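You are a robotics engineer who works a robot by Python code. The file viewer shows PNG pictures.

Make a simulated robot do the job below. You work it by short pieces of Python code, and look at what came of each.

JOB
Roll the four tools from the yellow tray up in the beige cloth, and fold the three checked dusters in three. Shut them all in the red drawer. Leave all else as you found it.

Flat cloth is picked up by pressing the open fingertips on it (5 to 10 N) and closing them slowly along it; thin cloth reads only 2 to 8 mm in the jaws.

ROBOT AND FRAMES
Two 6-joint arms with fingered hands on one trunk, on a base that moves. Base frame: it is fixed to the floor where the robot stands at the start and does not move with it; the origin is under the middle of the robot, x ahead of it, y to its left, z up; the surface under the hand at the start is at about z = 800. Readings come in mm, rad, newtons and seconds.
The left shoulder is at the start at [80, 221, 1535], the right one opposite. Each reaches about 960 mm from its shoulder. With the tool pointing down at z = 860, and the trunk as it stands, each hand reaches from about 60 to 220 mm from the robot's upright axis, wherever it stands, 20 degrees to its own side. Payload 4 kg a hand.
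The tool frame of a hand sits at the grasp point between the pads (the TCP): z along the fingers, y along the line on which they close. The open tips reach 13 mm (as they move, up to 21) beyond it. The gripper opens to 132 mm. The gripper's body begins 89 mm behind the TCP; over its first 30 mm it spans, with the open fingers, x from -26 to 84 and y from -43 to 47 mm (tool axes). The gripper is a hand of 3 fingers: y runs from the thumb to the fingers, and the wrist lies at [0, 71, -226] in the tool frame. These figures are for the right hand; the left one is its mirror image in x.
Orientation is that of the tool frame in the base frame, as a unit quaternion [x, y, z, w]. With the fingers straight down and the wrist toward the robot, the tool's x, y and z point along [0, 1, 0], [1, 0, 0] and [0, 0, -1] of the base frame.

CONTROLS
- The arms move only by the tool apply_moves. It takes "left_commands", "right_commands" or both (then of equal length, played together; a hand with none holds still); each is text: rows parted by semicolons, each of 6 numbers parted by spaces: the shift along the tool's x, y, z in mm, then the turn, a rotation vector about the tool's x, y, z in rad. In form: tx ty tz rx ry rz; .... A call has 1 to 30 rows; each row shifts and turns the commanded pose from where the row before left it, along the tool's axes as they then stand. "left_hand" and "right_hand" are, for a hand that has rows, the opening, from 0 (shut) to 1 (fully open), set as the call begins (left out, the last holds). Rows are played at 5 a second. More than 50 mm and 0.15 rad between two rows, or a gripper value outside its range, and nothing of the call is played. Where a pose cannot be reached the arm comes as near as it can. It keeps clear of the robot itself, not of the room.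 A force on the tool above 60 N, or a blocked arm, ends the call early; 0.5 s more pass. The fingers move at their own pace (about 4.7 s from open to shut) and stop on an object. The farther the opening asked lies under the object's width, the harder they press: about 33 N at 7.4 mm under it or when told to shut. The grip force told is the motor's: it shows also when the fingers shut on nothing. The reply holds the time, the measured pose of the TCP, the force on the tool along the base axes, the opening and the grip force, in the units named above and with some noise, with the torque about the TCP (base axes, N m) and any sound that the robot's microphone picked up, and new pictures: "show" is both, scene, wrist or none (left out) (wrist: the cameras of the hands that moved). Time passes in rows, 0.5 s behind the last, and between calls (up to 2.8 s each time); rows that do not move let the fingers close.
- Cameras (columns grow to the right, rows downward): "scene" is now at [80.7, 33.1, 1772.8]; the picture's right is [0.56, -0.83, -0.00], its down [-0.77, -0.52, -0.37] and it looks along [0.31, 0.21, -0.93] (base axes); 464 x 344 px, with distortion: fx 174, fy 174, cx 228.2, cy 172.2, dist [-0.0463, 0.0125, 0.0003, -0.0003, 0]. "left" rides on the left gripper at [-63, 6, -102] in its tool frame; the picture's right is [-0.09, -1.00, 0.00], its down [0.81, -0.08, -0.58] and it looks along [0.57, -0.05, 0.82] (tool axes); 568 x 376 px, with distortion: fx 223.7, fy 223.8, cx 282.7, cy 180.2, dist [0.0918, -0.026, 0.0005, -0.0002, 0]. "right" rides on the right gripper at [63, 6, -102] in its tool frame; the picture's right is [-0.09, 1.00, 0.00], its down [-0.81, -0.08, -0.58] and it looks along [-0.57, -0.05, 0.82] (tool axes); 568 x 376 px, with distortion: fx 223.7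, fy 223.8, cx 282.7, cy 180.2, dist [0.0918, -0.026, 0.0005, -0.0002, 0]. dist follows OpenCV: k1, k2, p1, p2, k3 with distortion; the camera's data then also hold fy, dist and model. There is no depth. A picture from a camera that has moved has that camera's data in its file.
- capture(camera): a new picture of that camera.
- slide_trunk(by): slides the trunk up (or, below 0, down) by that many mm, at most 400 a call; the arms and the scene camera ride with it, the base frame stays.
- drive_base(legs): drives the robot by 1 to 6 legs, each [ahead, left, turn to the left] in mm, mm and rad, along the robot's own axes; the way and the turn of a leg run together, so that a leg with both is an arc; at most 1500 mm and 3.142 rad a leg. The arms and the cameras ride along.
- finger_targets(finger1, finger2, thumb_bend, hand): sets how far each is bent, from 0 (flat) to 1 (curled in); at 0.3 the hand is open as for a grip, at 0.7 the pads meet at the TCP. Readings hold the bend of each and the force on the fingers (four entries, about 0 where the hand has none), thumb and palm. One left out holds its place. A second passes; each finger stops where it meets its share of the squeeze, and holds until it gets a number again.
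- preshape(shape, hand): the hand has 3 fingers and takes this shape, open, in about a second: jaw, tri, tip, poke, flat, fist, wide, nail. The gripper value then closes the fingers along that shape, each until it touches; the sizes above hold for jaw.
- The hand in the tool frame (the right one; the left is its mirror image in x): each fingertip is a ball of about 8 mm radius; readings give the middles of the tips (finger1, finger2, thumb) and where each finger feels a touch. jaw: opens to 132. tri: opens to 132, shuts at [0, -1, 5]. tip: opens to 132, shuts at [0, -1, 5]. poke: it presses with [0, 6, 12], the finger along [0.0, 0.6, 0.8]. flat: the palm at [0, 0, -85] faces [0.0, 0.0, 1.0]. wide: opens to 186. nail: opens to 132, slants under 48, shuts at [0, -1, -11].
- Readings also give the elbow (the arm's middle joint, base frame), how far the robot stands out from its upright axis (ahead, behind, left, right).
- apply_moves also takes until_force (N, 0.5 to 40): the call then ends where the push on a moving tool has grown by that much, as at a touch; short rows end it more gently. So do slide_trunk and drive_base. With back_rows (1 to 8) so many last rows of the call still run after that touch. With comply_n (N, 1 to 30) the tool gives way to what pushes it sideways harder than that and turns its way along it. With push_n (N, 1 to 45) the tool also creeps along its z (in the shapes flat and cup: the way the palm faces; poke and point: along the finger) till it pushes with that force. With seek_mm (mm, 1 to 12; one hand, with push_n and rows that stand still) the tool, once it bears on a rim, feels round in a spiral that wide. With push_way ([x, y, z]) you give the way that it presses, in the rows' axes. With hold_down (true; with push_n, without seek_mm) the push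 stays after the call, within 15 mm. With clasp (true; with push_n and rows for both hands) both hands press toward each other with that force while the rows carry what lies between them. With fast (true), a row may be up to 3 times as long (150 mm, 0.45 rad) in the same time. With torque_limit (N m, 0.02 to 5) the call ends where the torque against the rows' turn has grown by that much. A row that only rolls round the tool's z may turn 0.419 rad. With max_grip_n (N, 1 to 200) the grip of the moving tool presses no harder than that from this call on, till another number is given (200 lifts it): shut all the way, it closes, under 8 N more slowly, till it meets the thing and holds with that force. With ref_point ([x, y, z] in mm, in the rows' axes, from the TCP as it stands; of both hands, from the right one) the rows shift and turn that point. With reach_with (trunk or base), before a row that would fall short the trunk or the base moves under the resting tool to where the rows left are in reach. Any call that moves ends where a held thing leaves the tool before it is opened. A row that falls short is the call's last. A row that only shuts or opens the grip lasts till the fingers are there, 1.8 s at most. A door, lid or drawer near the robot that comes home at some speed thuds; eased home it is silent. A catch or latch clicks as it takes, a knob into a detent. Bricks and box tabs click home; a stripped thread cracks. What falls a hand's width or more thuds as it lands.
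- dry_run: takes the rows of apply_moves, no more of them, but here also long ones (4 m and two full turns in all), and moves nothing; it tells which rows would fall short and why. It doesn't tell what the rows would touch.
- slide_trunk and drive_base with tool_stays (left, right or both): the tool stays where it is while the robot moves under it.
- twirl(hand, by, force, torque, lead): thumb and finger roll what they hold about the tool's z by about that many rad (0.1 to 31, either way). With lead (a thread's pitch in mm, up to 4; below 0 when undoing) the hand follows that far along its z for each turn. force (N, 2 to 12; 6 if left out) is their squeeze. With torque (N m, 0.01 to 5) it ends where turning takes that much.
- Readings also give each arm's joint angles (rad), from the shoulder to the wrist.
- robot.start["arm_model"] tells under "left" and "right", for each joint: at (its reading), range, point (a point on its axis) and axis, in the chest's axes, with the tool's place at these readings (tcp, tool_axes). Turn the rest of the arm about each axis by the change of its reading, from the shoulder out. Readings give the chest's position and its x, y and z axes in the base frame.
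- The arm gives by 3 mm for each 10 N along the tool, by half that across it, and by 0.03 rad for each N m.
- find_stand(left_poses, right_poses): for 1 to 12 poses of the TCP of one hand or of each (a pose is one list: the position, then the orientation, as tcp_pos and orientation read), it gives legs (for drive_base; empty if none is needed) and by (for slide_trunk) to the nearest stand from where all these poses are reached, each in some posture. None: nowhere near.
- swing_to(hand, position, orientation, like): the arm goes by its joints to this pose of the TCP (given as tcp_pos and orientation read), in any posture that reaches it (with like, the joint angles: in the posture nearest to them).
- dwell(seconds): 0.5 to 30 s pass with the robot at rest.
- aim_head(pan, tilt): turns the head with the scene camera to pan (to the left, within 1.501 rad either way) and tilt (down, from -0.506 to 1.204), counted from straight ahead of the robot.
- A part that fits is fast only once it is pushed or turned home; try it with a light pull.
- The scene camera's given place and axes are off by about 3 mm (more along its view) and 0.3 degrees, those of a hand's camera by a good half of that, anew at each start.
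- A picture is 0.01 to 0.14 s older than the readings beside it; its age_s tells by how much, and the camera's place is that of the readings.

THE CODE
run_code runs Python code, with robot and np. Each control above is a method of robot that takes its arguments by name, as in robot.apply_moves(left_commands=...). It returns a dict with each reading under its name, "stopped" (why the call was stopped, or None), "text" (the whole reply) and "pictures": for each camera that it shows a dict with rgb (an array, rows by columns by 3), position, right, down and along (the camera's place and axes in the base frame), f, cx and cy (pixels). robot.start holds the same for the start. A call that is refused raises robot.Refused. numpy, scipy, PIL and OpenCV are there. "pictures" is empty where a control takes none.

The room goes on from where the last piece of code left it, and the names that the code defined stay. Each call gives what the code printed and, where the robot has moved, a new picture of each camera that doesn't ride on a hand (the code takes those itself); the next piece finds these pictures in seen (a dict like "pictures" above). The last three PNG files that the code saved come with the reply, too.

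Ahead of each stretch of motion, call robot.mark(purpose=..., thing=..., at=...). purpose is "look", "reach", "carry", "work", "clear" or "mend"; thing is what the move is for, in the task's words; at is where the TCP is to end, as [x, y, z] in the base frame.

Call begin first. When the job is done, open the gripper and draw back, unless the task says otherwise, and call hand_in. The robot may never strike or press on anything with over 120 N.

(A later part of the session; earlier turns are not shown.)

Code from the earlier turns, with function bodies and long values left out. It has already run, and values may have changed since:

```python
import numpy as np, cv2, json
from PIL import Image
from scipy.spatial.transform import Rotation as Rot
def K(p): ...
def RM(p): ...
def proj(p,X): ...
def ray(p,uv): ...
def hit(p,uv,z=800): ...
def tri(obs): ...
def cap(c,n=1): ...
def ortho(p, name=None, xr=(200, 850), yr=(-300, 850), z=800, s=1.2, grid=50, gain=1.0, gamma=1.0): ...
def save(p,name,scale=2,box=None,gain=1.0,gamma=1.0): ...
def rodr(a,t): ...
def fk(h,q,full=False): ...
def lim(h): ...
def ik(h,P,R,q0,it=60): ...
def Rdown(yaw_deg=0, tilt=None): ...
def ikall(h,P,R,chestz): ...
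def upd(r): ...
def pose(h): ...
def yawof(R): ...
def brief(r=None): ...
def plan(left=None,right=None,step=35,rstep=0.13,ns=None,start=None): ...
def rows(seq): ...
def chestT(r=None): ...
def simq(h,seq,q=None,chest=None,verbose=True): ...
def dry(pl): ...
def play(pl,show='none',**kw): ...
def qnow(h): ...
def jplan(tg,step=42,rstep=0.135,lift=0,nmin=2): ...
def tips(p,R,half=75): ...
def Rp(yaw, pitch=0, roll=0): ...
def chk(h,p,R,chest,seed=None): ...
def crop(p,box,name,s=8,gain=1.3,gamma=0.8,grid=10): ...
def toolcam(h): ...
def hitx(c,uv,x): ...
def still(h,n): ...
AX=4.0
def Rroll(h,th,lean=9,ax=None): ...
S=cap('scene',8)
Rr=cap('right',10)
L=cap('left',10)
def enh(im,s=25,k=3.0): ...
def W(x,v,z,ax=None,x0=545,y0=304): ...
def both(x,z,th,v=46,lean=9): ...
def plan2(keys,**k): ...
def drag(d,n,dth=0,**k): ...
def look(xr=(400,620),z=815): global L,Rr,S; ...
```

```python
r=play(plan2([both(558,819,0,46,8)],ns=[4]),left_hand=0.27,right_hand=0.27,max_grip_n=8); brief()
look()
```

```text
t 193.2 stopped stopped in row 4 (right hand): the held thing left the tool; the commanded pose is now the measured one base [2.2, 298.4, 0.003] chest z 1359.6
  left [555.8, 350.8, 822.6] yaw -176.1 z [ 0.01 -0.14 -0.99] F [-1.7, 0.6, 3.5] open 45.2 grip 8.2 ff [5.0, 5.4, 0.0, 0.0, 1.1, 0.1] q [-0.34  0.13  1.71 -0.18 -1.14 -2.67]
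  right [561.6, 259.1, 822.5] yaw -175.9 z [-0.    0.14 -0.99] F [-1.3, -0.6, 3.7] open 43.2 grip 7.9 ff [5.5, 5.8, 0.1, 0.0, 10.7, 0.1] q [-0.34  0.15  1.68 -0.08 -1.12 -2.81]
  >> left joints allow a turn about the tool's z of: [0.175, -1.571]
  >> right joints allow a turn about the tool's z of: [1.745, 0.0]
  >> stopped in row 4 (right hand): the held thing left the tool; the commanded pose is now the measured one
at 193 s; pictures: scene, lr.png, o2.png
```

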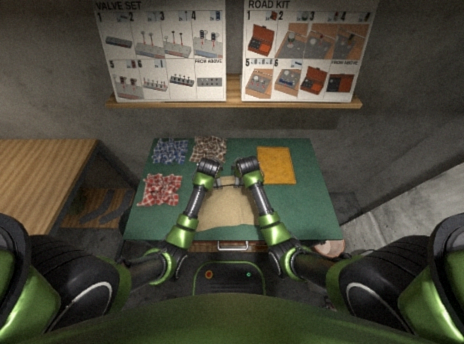

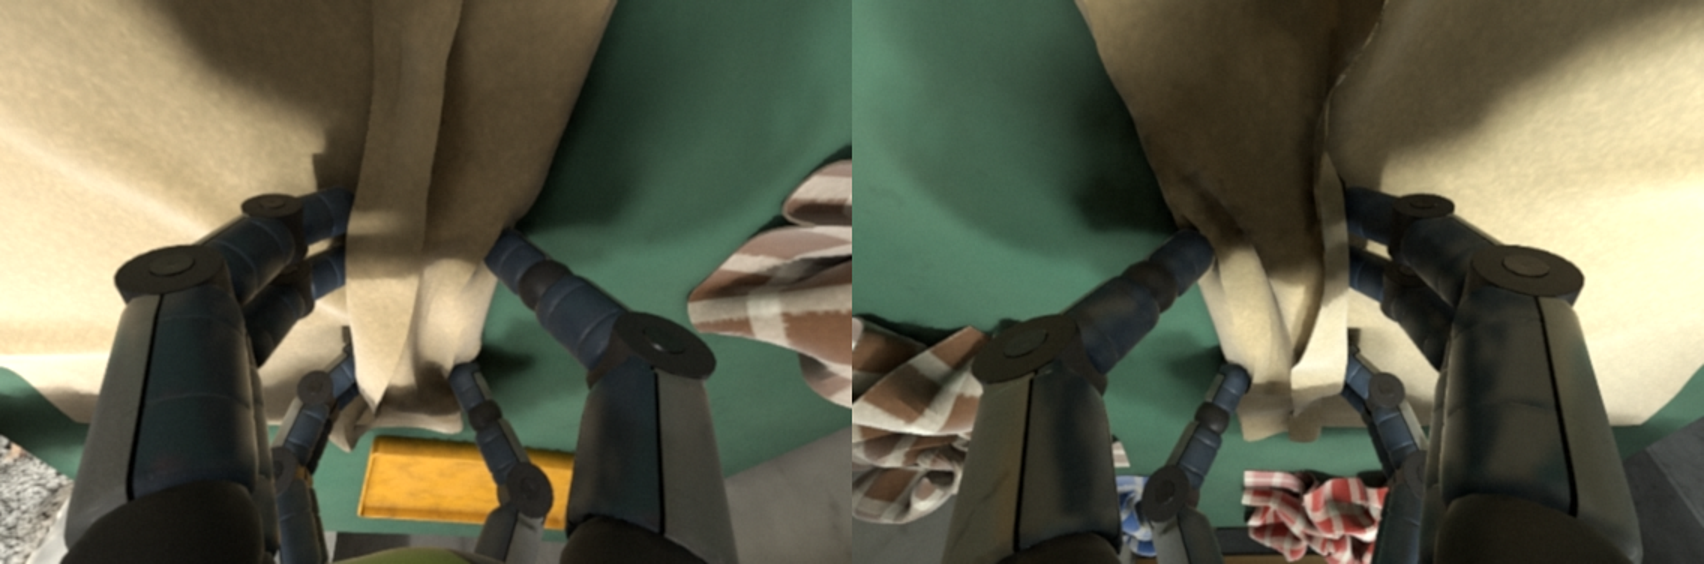

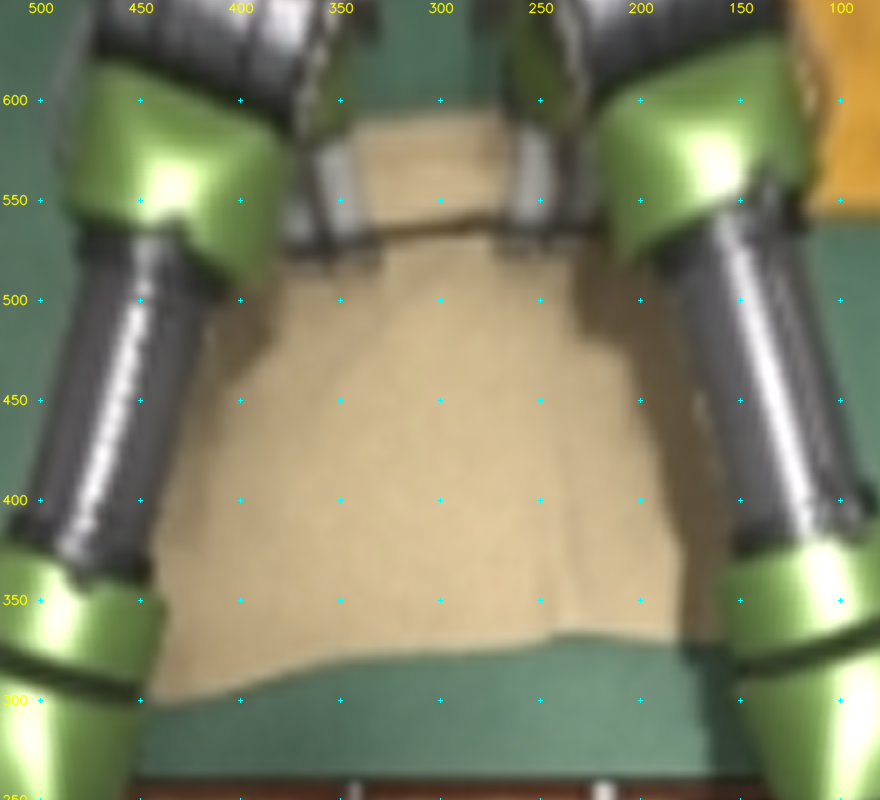

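```python
robot.mark(purpose='clear',thing='beige cloth',at=[545,304,850])
r=play(plan2([both(555,821,0,46,8),both(550,824,0,46,8),both(540,858,0,52,7)],ns=[3,1,3]),left_hand=0.53,right_hand=0.53,max_grip_n=25); brief()
robot.mark(purpose='reach',thing='near edge of the beige cloth',at=[345,390,815])
pl=plan(left=[([440,385,865],Rp(185)),([346,385,848],Rp(186,1))],right=[([455,205,865],Rp(184)),([366,195,848],Rp(184,1))],step=30)
for h in pl: simq(h,pl[h])
r=play(pl,left_hand=0.31,right_hand=0.31); brief()
look()
a=ortho(Rr,None,xr=(260,440),yr=(110,470),z=801,s=3.2,grid=20,gain=1.0)
b=ortho(L,None,xr=(260,440),yr=(110,470),z=801,s=3.2,grid=20,gain=1.15)
Image.fromarray(np.vstack([a,b])).save('o.png')
```

```text
t 195.1 stopped None base [2.2, 298.4, 0.003] chest z 1359.7
  left [536.4, 355.2, 857.3] yaw -176.1 z [ 0.   -0.12 -0.99] F [0.0, 0.0, 0.1] open 70.2 grip 0.1 ff [0.1, 0.1, 0.1, 0.0, 0.0, 0.1] q [-0.35  0.1   1.85 -0.18 -1.27 -2.68]
  right [543.7, 252.2, 857.0] yaw -176.0 z [-0.01  0.12 -0.99] F [-0.4, 0.2, -0.6] open 70.2 grip 0.1 ff [0.0, 0.1, 0.1, 0.1, 0.0, 0.0] q [-0.35  0.13  1.81 -0.09 -1.24 -2.82]
  >> left joints allow a turn about the tool's z of: [0.175, -1.396]
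  >> right joints allow a turn about the tool's z of: [1.396, -0.175]
left rows 8 worst err 0.0 min margin 0.30 end q [-0.63 -0.36  2.27 -0.47 -1.36 -2.44]
right rows 8 worst err 0.0 min margin 0.16 end q [-0.49 -0.35  2.26 -0.29 -1.25 -2.72]
t 197.3 stopped None base [2.2, 298.4, 0.003] chest z 1359.8
  left [346.0, 384.9, 847.7] yaw -173.8 z [ 0.02  0.01 -1.  ] F [0.2, -0.5, -0.1] open 40.6 grip 0.1 ff [0.0, 0.0, 0.0, 0.0, 0.0, 0.1] q [-0.64 -0.36  2.27 -0.48 -1.36 -2.42]
  right [366.6, 194.4, 848.2] yaw -175.9 z [ 0.02 -0.   -1.  ] F [0.4, 0.2, 0.2] open 40.3 grip 0.0 ff [0.0, 0.1, 0.1, 0.0, 0.0, 0.1] q [-0.49 -0.36  2.27 -0.29 -1.25 -2.72]
  >> left joints allow a turn about the tool's z of: [0.349, -0.873]
  >> right joints allow a turn about the tool's z of: [1.222, -0.175]
at 197 s; pictures: scene, lr.png, o2.png, o.png
```

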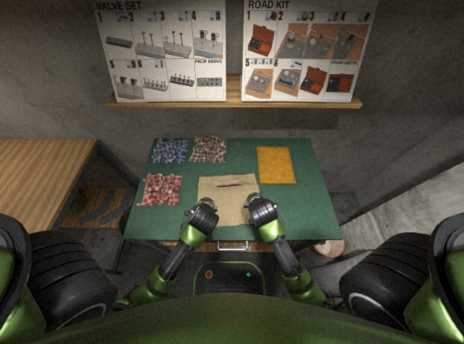

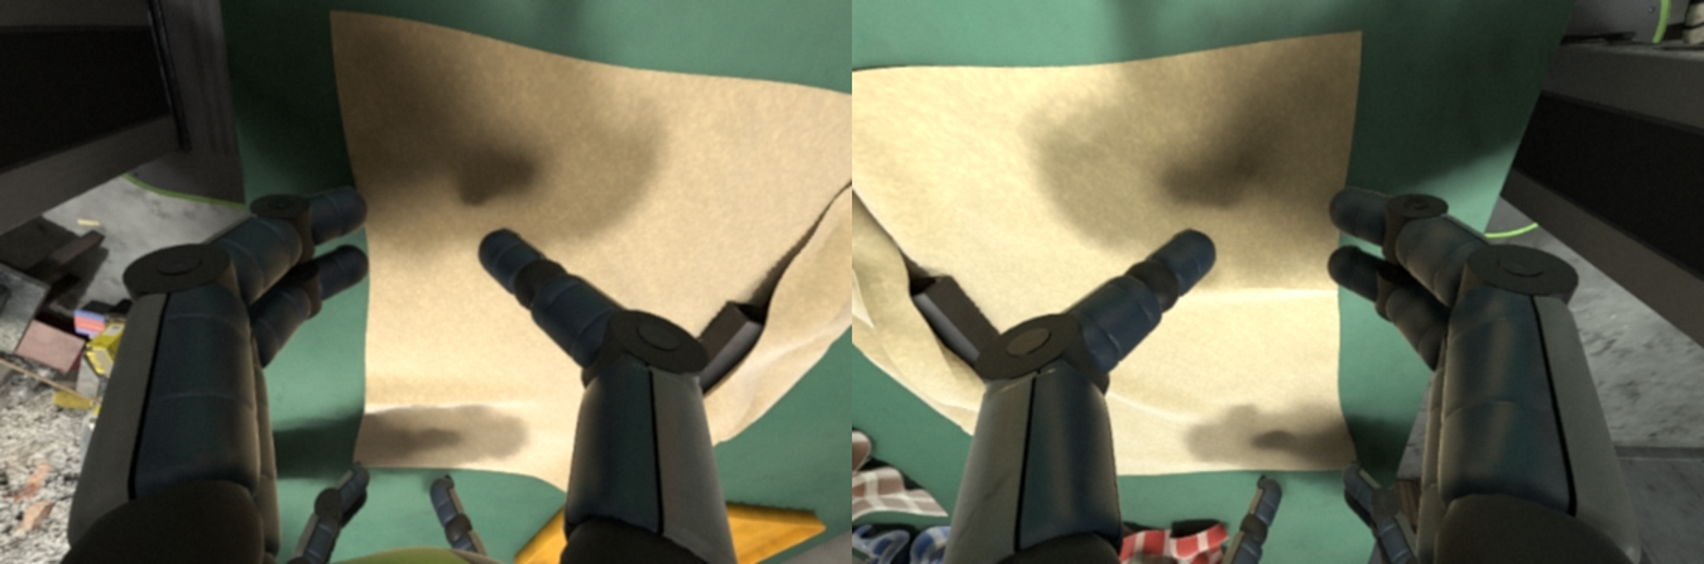

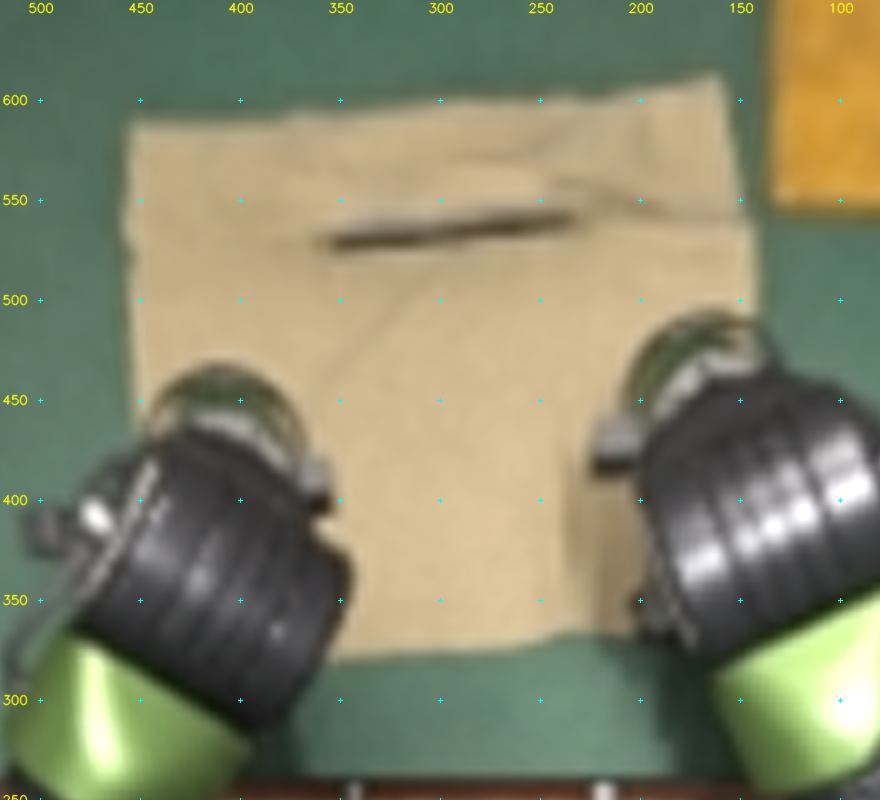

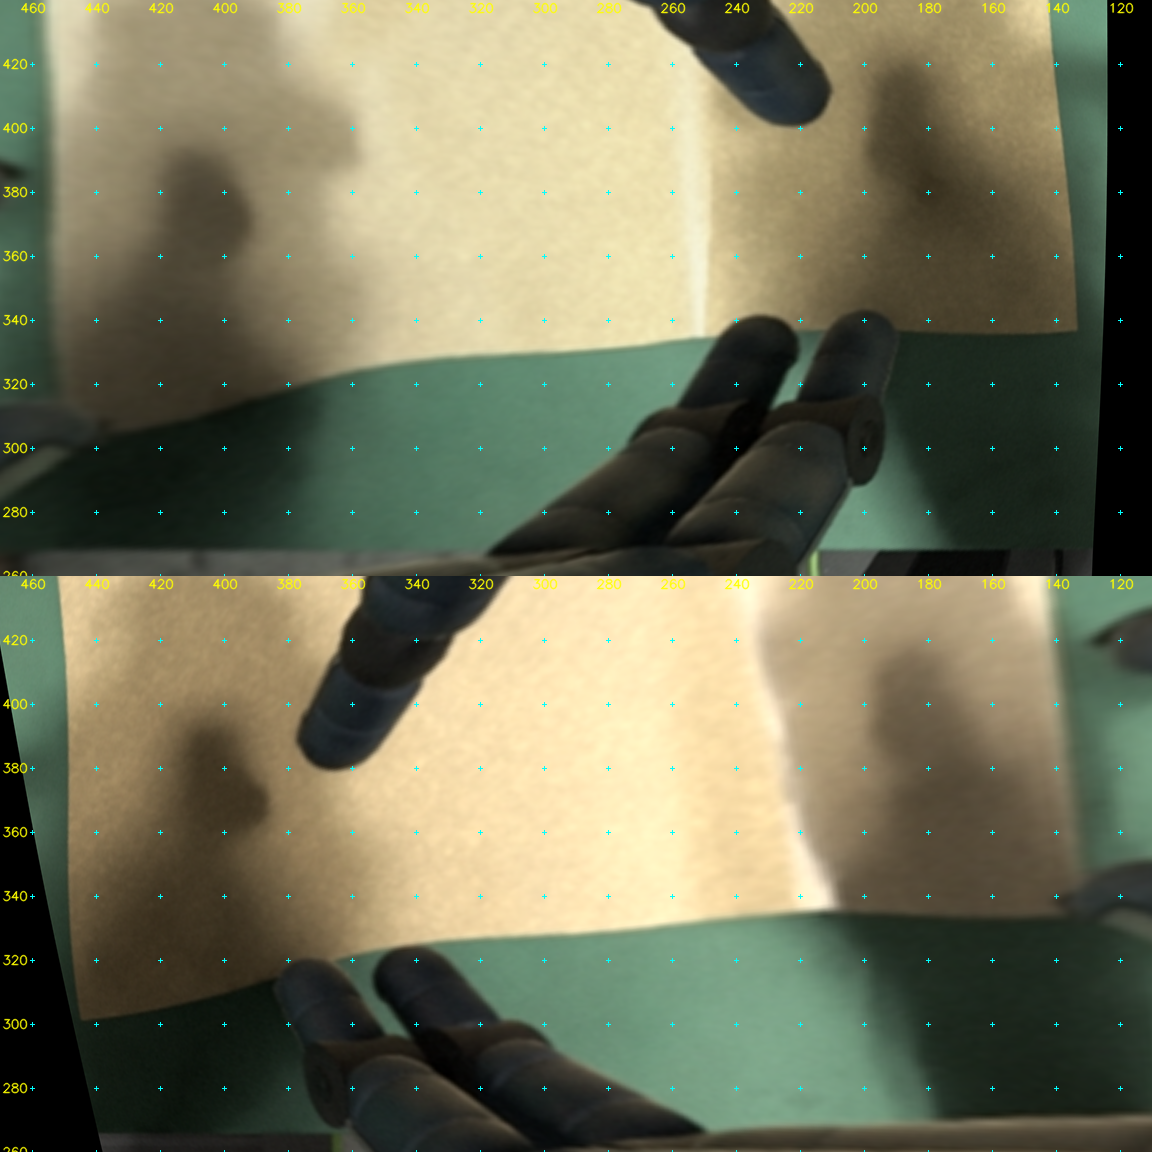

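```python
def pinch(hs,push=8,grip=25,tries=3):
    hs=[hs] if isinstance(hs,str) else hs
    r=play(still(hs,2),push_n=push)
    for k in range(tries):
        r=play(still(hs,3),push_n=push,max_grip_n=grip,**{h+'_hand':0.0 for h in hs})
        print('  close',k,r['stopped'],[(r[h+'_opening'],r[h+'_grasp_force'],r[h+'_ft_force'][2]) for h in hs])
        if not r['stopped'] and all(r[h+'_opening']<9 for h in hs): break
    return r
pl=plan(left=[([355,385,822],Rp(188,0)),([355,385,812.5],Rp(188,0))],right=[([371,195,822],Rp(183,0)),([371,195,812.5],Rp(183,0))],step=[13,4])
r=play(pl); brief()
r=pinch(['left','right']); brief(); print(r['left_fingertips'],r['right_fingertips'])
look()
```

```text
t 199.0 stopped None base [2.2, 298.4, 0.003] chest z 1360.0
  left [354.8, 384.6, 814.9] yaw -171.9 z [ 0. -0. -1.] F [-0.5, 0.7, 6.3] open 40.9 grip 0.1 ff [0.1, 0.0, 0.0, 0.0, 0.0, 0.1] q [-0.61 -0.35  2.16 -0.48 -1.3  -2.38]
  right [370.7, 195.8, 814.9] yaw -176.9 z [ 0.  0. -1.] F [0.2, -1.2, 7.3] open 41.2 grip 0.0 ff [0.0, 0.0, 0.0, 0.1, 0.0, 0.0] q [-0.48 -0.35  2.16 -0.3  -1.18 -2.69]
  >> left joints allow a turn about the tool's z of: [0.349, -1.047]
  >> right joints allow a turn about the tool's z of: [1.396, -0.175]
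  close 0 stopped in row 1 (right hand): the held thing left the tool; the commanded pose is now the measured one [(24.4, 2.8, 0.6), (7.8, 0.1, 4.8)]
  close 1 None [(0.0, 25.0, 4.8), (0.0, 25.1, 6.0)]
t 203.6 stopped None base [2.2, 298.4, 0.003] chest z 1359.8
  left [353.5, 384.1, 814.5] yaw -171.8 z [ 0. -0. -1.] F [-3.2, -0.5, 4.8] open 0.0 grip 25.0 ff [0.0, 0.1, 0.1, 0.0, 0.1, 0.1] q [-0.61 -0.35  2.16 -0.48 -1.3  -2.38]
  right [369.0, 195.9, 813.2] yaw -176.9 z [ 0. -0. -1.] F [-1.2, -0.9, 6.0] open 0.0 grip 25.1 ff [0.0, 0.0, 0.0, 0.0, 0.1, 0.0] q [-0.48 -0.35  2.16 -0.3  -1.18 -2.69]
  >> left joints allow a turn about the tool's z of: [0.349, -1.047]
  >> right joints allow a turn about the tool's z of: [1.396, -0.175]
[[-11.8, 1.4, 4.8], [11.4, 4.1, 3.0], [0.0, 0.5, 1.6]] [[12.2, -0.3, 4.3], [-12.2, 0.4, 4.7], [0.2, 0.9, 1.2]]
at 216 s; pictures: scene, lr.png, o2.png
```

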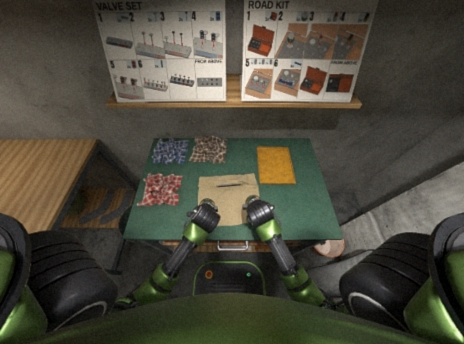

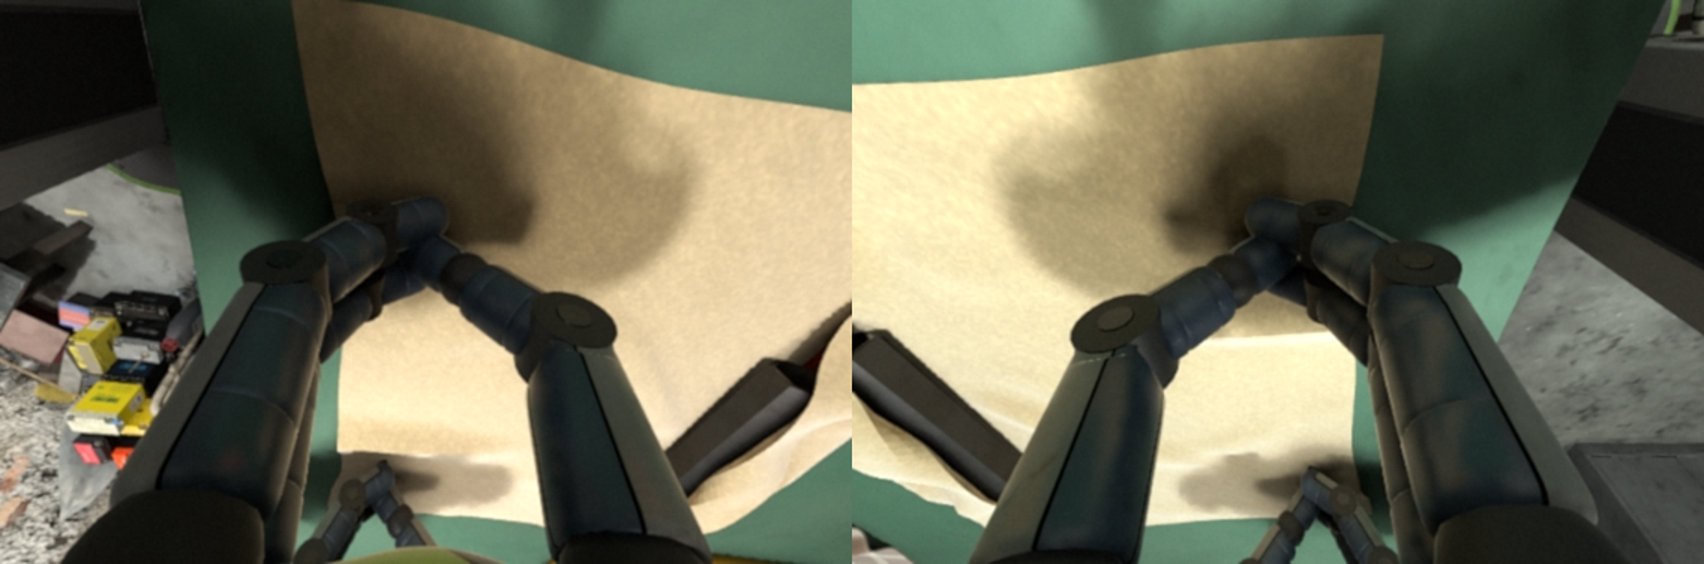

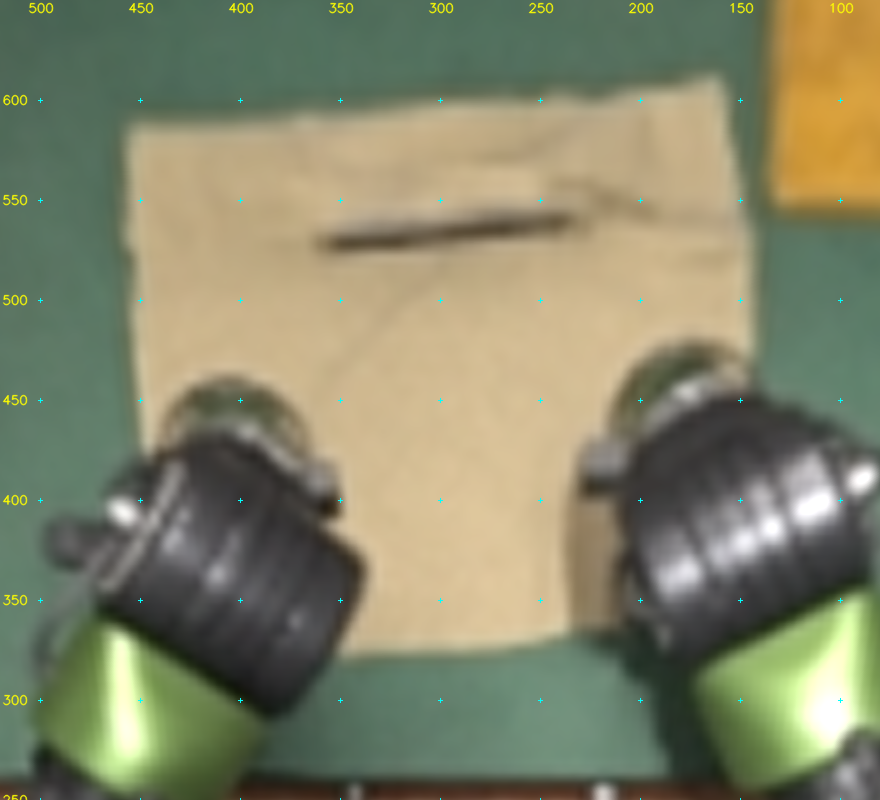

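```python
robot.mark(purpose='mend',thing='near edge of the beige cloth',at=[372,385,815])
r=play(plan(left=[([354,384,824],Rp(188,0))],right=[([369,196,824],Rp(183,0))],ns=[1]))
pl=plan(left=[([371,387,826],Rp(188,-0.7)),([371,387,812.5],Rp(188,-0.7))],right=[([387,196,826],Rp(183,-0.7)),([387,196,812.5],Rp(183,-0.7))],ns=[12,3])
r=play(pl,left_hand=0.55,right_hand=0.55); brief()
r=play(still(['left','right'],2),push_n=9); brief(); print(r['left_fingertips'],r['right_fingertips'])
r=play(still(['left','right'],10),push_n=9,max_grip_n=7,left_hand=0.3,right_hand=0.3); brief(); print(r['left_fingertips'],r['right_fingertips'])
look()
```

```text
t 221.8 stopped None base [2.3, 298.4, 0.003] chest z 1360.0
  left [371.3, 386.1, 814.8] yaw -171.9 z [-0.01 -0.   -1.  ] F [0.1, -1.4, 4.9] open 73.1 grip 0.0 ff [0.1, 0.1, 0.0, 0.1, 0.1, 0.0] q [-0.56 -0.3   2.13 -0.44 -1.29 -2.43]
  right [387.0, 196.1, 814.4] yaw -176.9 z [-0.01 -0.   -1.  ] F [0.5, 0.4, 4.4] open 71.9 grip 0.0 ff [0.1, 0.0, 0.0, 0.0, 0.0, 0.0] q [-0.45 -0.3   2.13 -0.27 -1.19 -2.73]
  >> left joints allow a turn about the tool's z of: [0.349, -1.047]
  >> right joints allow a turn about the tool's z of: [1.396, -0.175]
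t 222.5 stopped None base [2.2, 298.4, 0.003] chest z 1359.9
  left [370.8, 385.8, 814.6] yaw -172.0 z [-0.01 -0.   -1.  ] F [-0.4, 0.5, 8.4] open 72.8 grip 0.1 ff [0.1, 0.0, 0.0, 0.0, 0.0, 0.0] q [-0.57 -0.3   2.13 -0.44 -1.29 -2.43]
  right [387.4, 196.2, 814.4] yaw -176.9 z [-0.01 -0.   -1.  ] F [-2.0, -0.8, 8.4] open 72.2 grip 0.1 ff [0.1, 0.0, 0.0, 0.1, 6.0, 0.0] q [-0.45 -0.3   2.13 -0.27 -1.19 -2.73]
  >> left joints allow a turn about the tool's z of: [0.349, -1.047]
  >> right joints allow a turn about the tool's z of: [1.396, -0.175]
[[-11.7, 44.6, 5.3], [12.3, 44.7, 4.4], [0.9, -46.6, 3.9]] [[12.6, 44.4, 4.9], [-12.4, 44.1, 5.0], [0.4, -45.2, 4.6]]
t 226.1 stopped None base [2.3, 298.4, 0.003] chest z 1359.8
  left [369.9, 386.0, 814.3] yaw -171.9 z [-0.01 -0.   -1.  ] F [-2.5, 0.5, 8.6] open 34.8 grip 0.9 ff [0.0, 0.0, 0.1, 0.0, 0.1, 0.1] q [-0.57 -0.3   2.13 -0.44 -1.3  -2.43]
  right [387.4, 196.3, 814.4] yaw -176.9 z [-0.  0. -1.] F [-0.4, 0.4, 8.9] open 36.8 grip 0.6 ff [0.1, 0.0, 0.0, 0.1, 1.8, 0.0] q [-0.45 -0.3   2.13 -0.27 -1.18 -2.72]
  >> left joints allow a turn about the tool's z of: [0.349, -1.047]
  >> right joints allow a turn about the tool's z of: [1.396, -0.175]
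[[-11.9, 20.4, 5.3], [11.9, 25.1, 4.7], [0.5, -25.5, 3.5]] [[12.9, 28.8, 4.9], [-12.4, 23.9, 5.2], [-0.6, -24.5, 4.0]]
at 226 s; pictures: scene, lr.png, o2.png
```

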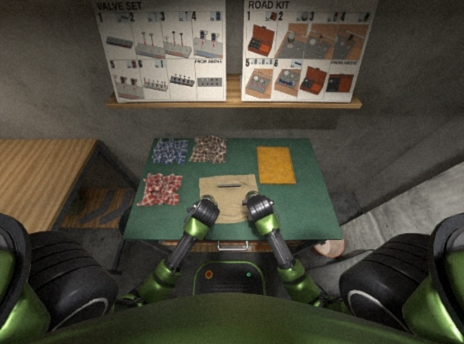

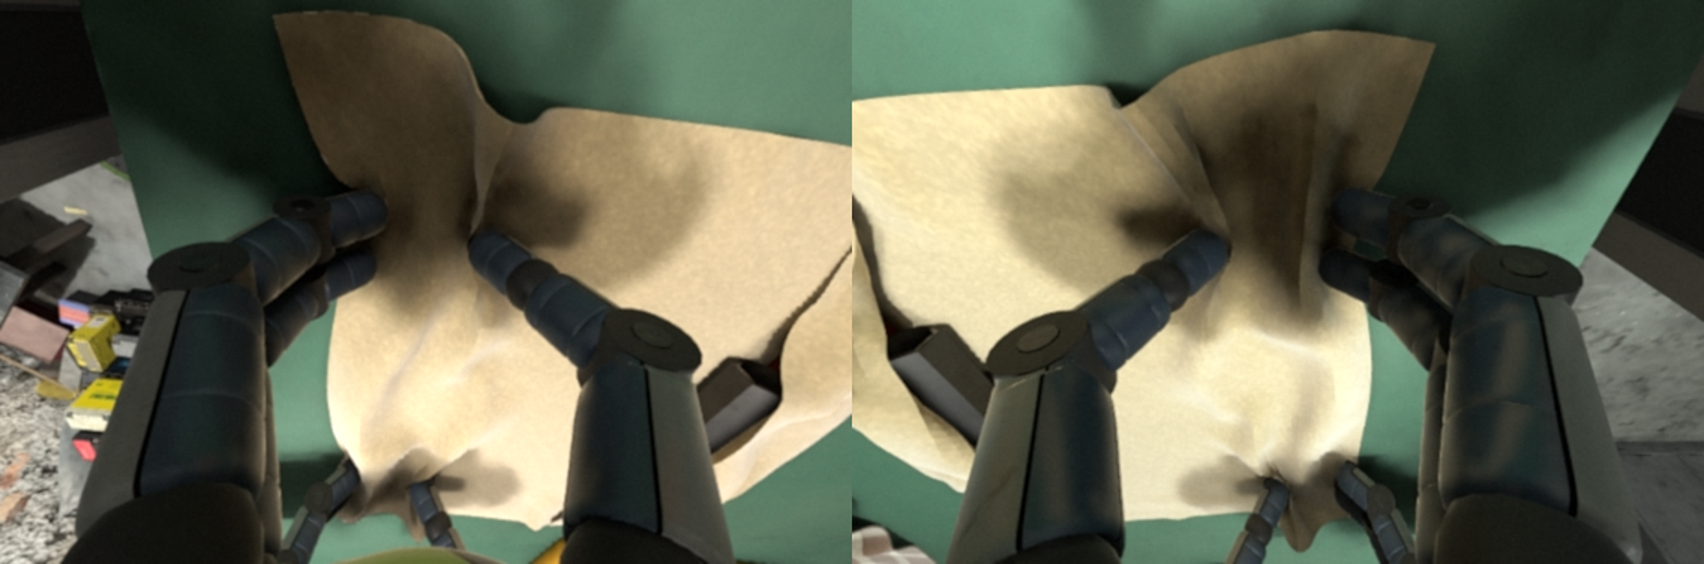

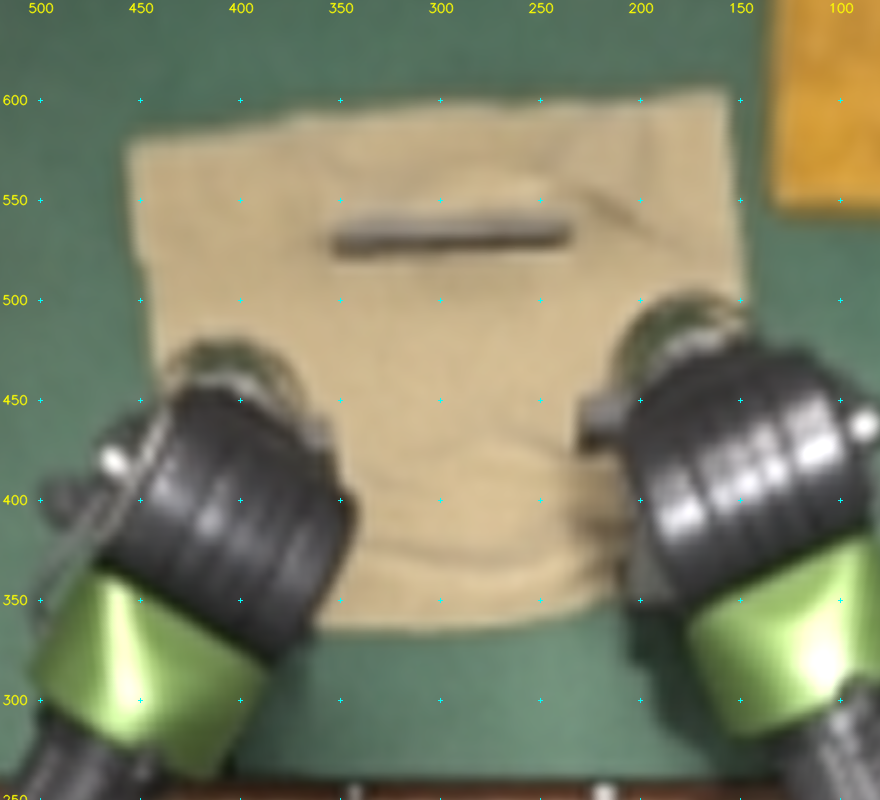

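```python
hs=['left','right']
r=play(still(hs,8),push_n=6,max_grip_n=7,left_hand=0.0,right_hand=0.0); brief()
r=play(still(hs,3),max_grip_n=25,left_hand=0.0,right_hand=0.0); brief(); print(r['left_fingertips'],r['right_fingertips'])
robot.mark(purpose='work',thing='beige cloth: wrap the long end over the tools',at=[680,304,850])
pl=plan(left=[([380,386,845],Rp(187,0))],right=[([395,197,845],Rp(183,0))],step=10)
r=play(pl); brief()
look()
```

```text
t 228.4 stopped None base [2.3, 298.4, 0.003] chest z 1359.8
  left [372.7, 386.2, 813.5] yaw -171.9 z [-0.01 -0.   -1.  ] F [1.7, 0.6, 4.5] open 19.1 grip 7.0 ff [0.0, 0.0, 0.0, 0.0, 0.0, 0.0] q [-0.57 -0.3   2.13 -0.45 -1.29 -2.43]
  right [389.2, 196.4, 813.7] yaw -176.8 z [-0.  0. -1.] F [2.2, 0.5, 7.2] open 20.9 grip 7.0 ff [0.0, 0.1, 0.0, 0.0, 0.0, 0.1] q [-0.45 -0.3   2.13 -0.27 -1.18 -2.73]
  >> left joints allow a turn about the tool's z of: [0.349, -1.047]
  >> right joints allow a turn about the tool's z of: [1.396, -0.175]
t 230.1 stopped None base [2.2, 298.4, 0.003] chest z 1359.8
  left [371.6, 385.5, 812.3] yaw -172.0 z [-0.01 -0.   -1.  ] F [0.3, -1.9, 2.8] open 9.6 grip 25.1 ff [0.0, 0.1, 0.1, 0.1, 0.0, 0.0] q [-0.57 -0.3   2.13 -0.45 -1.29 -2.43]
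  right [387.2, 196.0, 811.6] yaw -176.9 z [-0.01 -0.   -1.  ] F [0.9, 1.2, 2.1] open 11.0 grip 25.2 ff [0.0, 0.0, 0.0, 0.0, 0.0, 0.1] q [-0.45 -0.3   2.12 -0.27 -1.18 -2.72]
  >> left joints allow a turn about the tool's z of: [0.349, -1.047]
  >> right joints allow a turn about the tool's z of: [1.396, -0.175]
[[-12.3, 2.7, 2.2], [12.5, 3.4, 0.5], [-0.6, -8.2, 0.1]] [[12.2, 7.0, 1.8], [-11.2, 4.6, 2.0], [0.0, -4.9, -0.9]]
t 231.6 stopped None base [2.3, 298.4, 0.003] chest z 1359.8
  left [379.9, 387.0, 844.3] yaw -173.4 z [-0. -0. -1.] F [-0.2, -2.6, -0.2] open 6.4 grip 25.7 ff [0.0, 0.0, 0.0, 0.0, 0.1, 0.1] q [-0.55 -0.28  2.2  -0.41 -1.36 -2.51]
  right [395.2, 197.2, 844.2] yaw -177.4 z [-0. -0. -1.] F [-0.4, 2.2, -0.1] open 6.7 grip 25.7 ff [0.1, 0.0, 0.0, 0.1, 0.0, 0.1] q [-0.45 -0.27  2.19 -0.26 -1.28 -2.75]
  >> left joints allow a turn about the tool's z of: [0.349, -1.047]
  >> right joints allow a turn about the tool's z of: [1.222, -0.175]
at 232 s; pictures: scene, lr.png, o2.png
```

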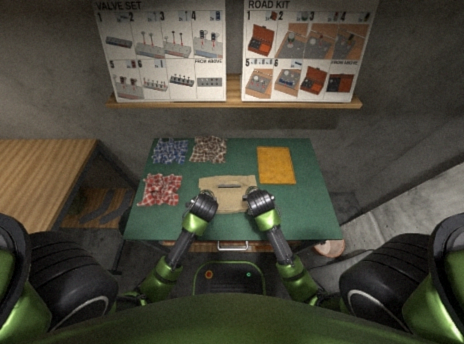

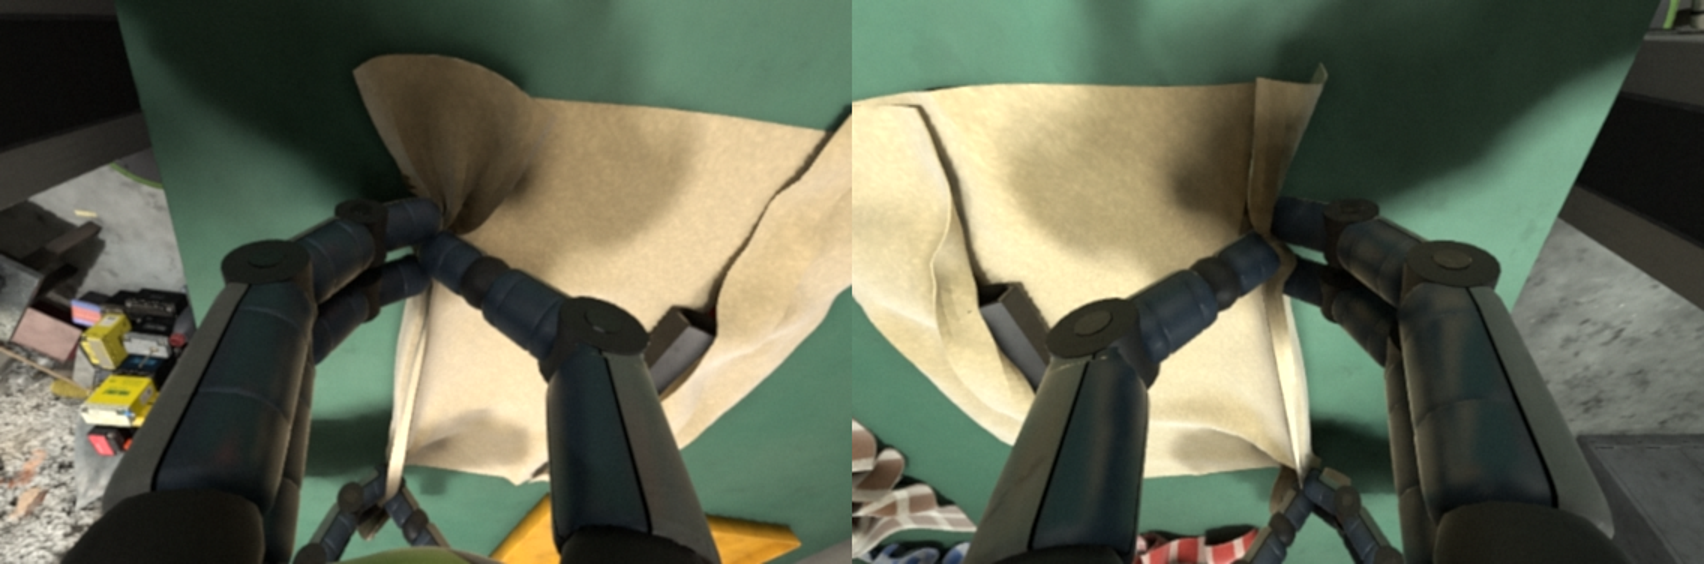

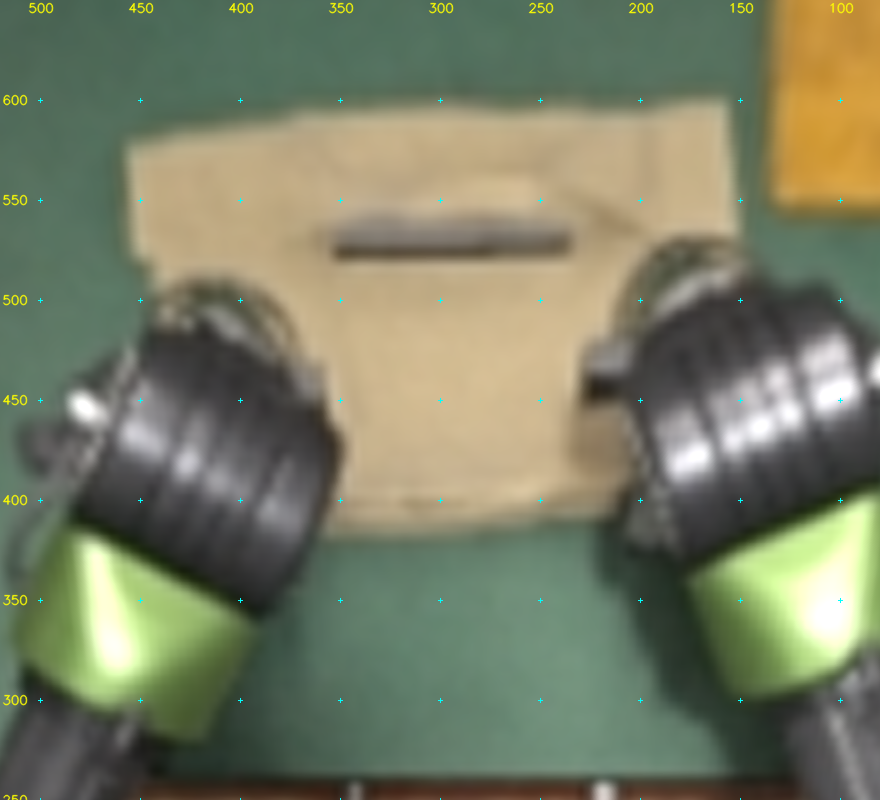

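```python
def b2(x,z,th,v=93,yaw=4,y0=303):
    return {'left':(W(x,v,z,y0=y0),Rp(180+yaw+2,th)),'right':(W(x,-v,z,y0=y0),Rp(180+yaw-2,th))}
pl=plan2([b2(430,875,0),b2(490,895,-2),b2(550,895,-5),b2(600,872,-8),b2(635,848,-10),b2(660,840,-10)],step=[18,18,18,16,12,8])
for h in pl: simq(h,pl[h])
r=play(pl); brief()
look()
```

```text
left rows 23 worst err 0.3 min margin 0.19 end q [-0.22  0.51  1.24 -0.18 -1.26 -2.81]
right rows 23 worst err 0.3 min margin 0.09 end q [-0.25  0.56  1.16 -0.11 -1.2  -2.92]
t 237.2 stopped None base [2.2, 298.4, 0.003] chest z 1359.8
  left [653.2, 404.4, 840.6] yaw -173.8 z [-0.17 -0.   -0.99] F [-1.2, -0.1, 0.3] open 6.1 grip 24.5 ff [0.1, 0.1, 0.0, 0.0, 0.0, 0.0] q [-0.22  0.49  1.28 -0.18 -1.27 -2.81]
  right [666.3, 219.0, 840.0] yaw -177.7 z [-0.17 -0.   -0.99] F [0.2, 0.1, 0.3] open 6.7 grip 25.4 ff [0.0, 0.0, 0.1, 0.0, 0.0, 0.0] q [-0.25  0.54  1.2  -0.11 -1.22 -2.92]
  >> left joints allow a turn about the tool's z of: [0.175, -1.745]
  >> right joints allow a turn about the tool's z of: [1.571, 0.0]
at 239 s; pictures: scene, lr.png, o2.png
```

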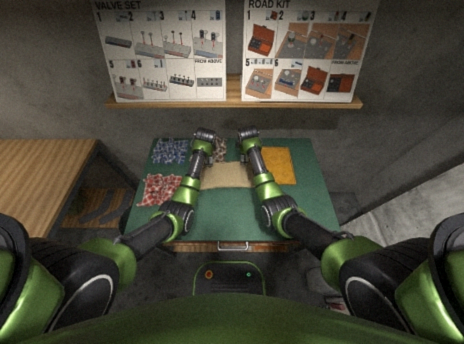

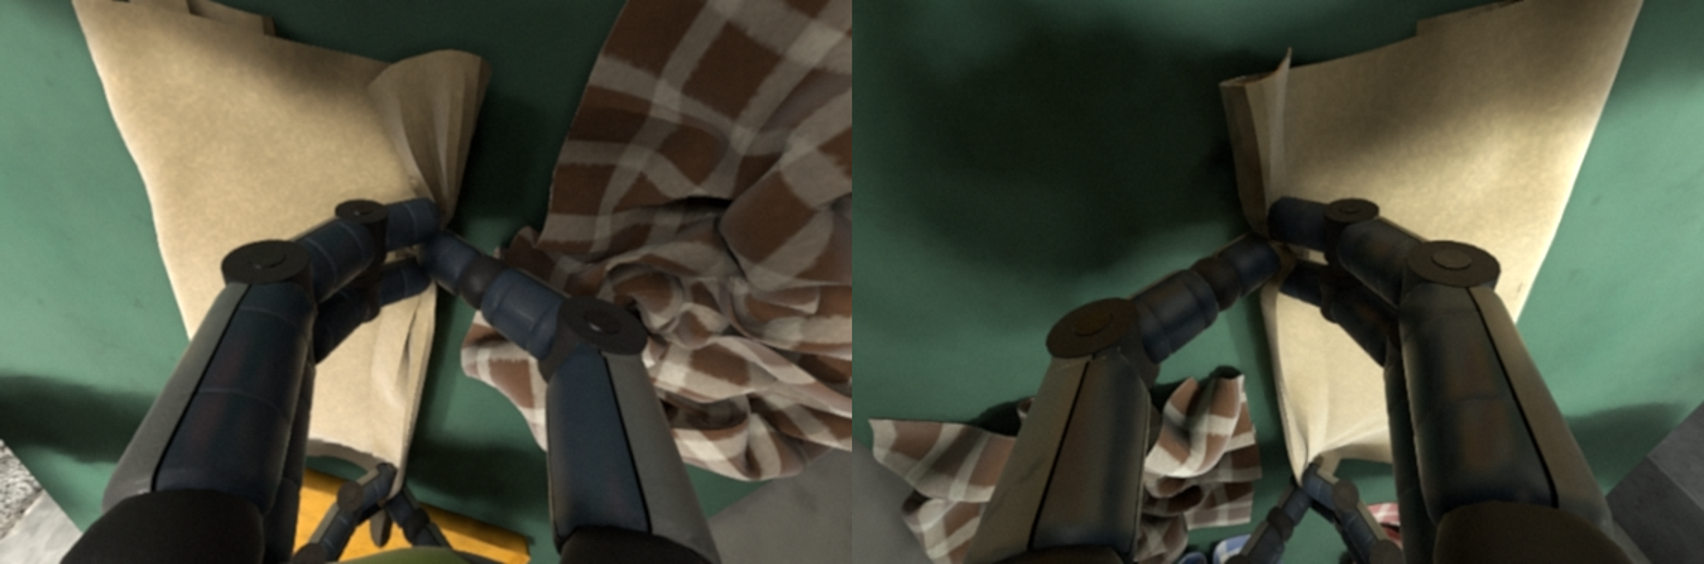

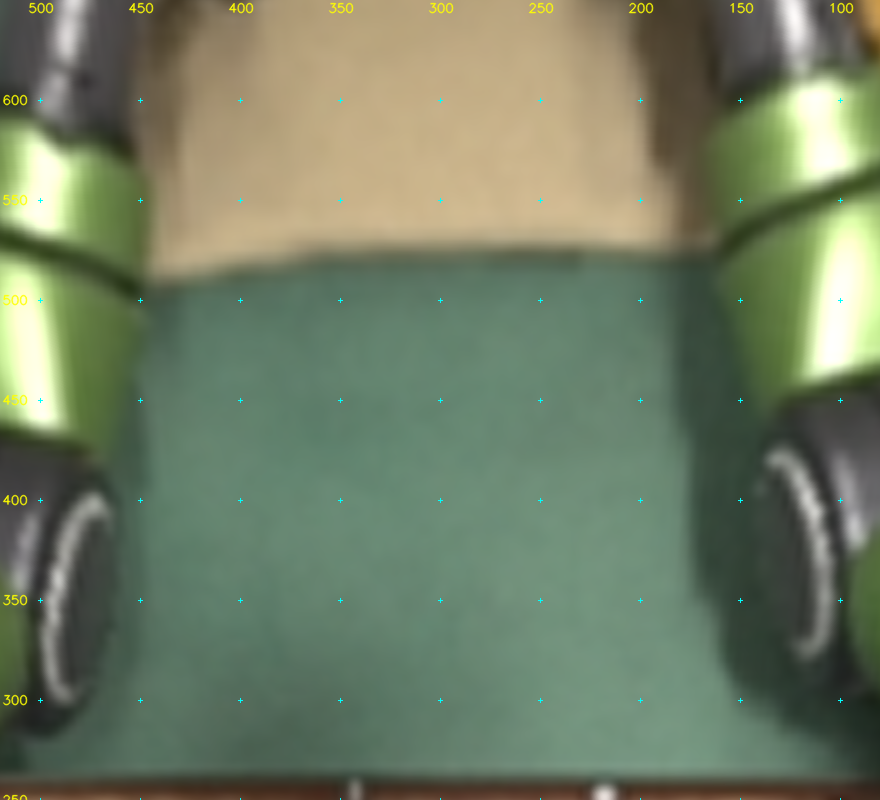

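```python
pl=plan2([b2(680,852,-3),b2(706,858,6)],step=6)
for h in pl: simq(h,pl[h])
r=play(pl); brief()
def look(xr=(250,720),yr=(80,520),z=810):
    global Rr,L,S
    Rr=cap('right',4); L=cap('left',4); S=cap('scene',8)
    Image.fromarray(np.hstack([np.clip(L['rgb']*1.15,0,255),np.clip(Rr['rgb']*1.1,0,255)]).astype(np.uint8)).resize((1704,564),Image.BICUBIC).save('lr.png')
    ortho(S,'o2.png',xr=xr,yr=yr,s=min(2,1100/(yr[1]-yr[0])),z=z,gain=1.1,gamma=0.9)
look()
```

```text
left rows 9 worst err 0.2 min margin 0.19 end q [-0.22  0.45  1.34 -0.26 -1.03 -2.77]
right rows 9 worst err 0.2 min margin 0.08 end q [-0.26  0.5   1.26 -0.2  -0.98 -2.87]
t 241.6 stopped None base [2.3, 298.4, 0.003] chest z 1359.7
  left [699.5, 406.6, 857.8] yaw -173.9 z [ 0.1  -0.   -0.99] F [-0.2, -0.4, -0.6] open 5.8 grip 25.0 ff [0.1, 0.0, 0.0, 0.0, 0.0, 0.1] q [-0.22  0.44  1.36 -0.26 -1.03 -2.77]
  right [712.6, 220.9, 858.0] yaw -177.9 z [ 0.1   0.01 -0.99] F [-0.6, 0.2, -0.4] open 6.7 grip 25.3 ff [0.0, 0.1, 0.0, 0.1, 0.1, 0.0] q [-0.26  0.49  1.27 -0.19 -0.98 -2.88]
  >> left joints allow a turn about the tool's z of: [0.175, -2.443]
  >> right joints allow a turn about the tool's z of: [1.92, 0.0]
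at 245 s; pictures: scene, lr.png, o2.png
```

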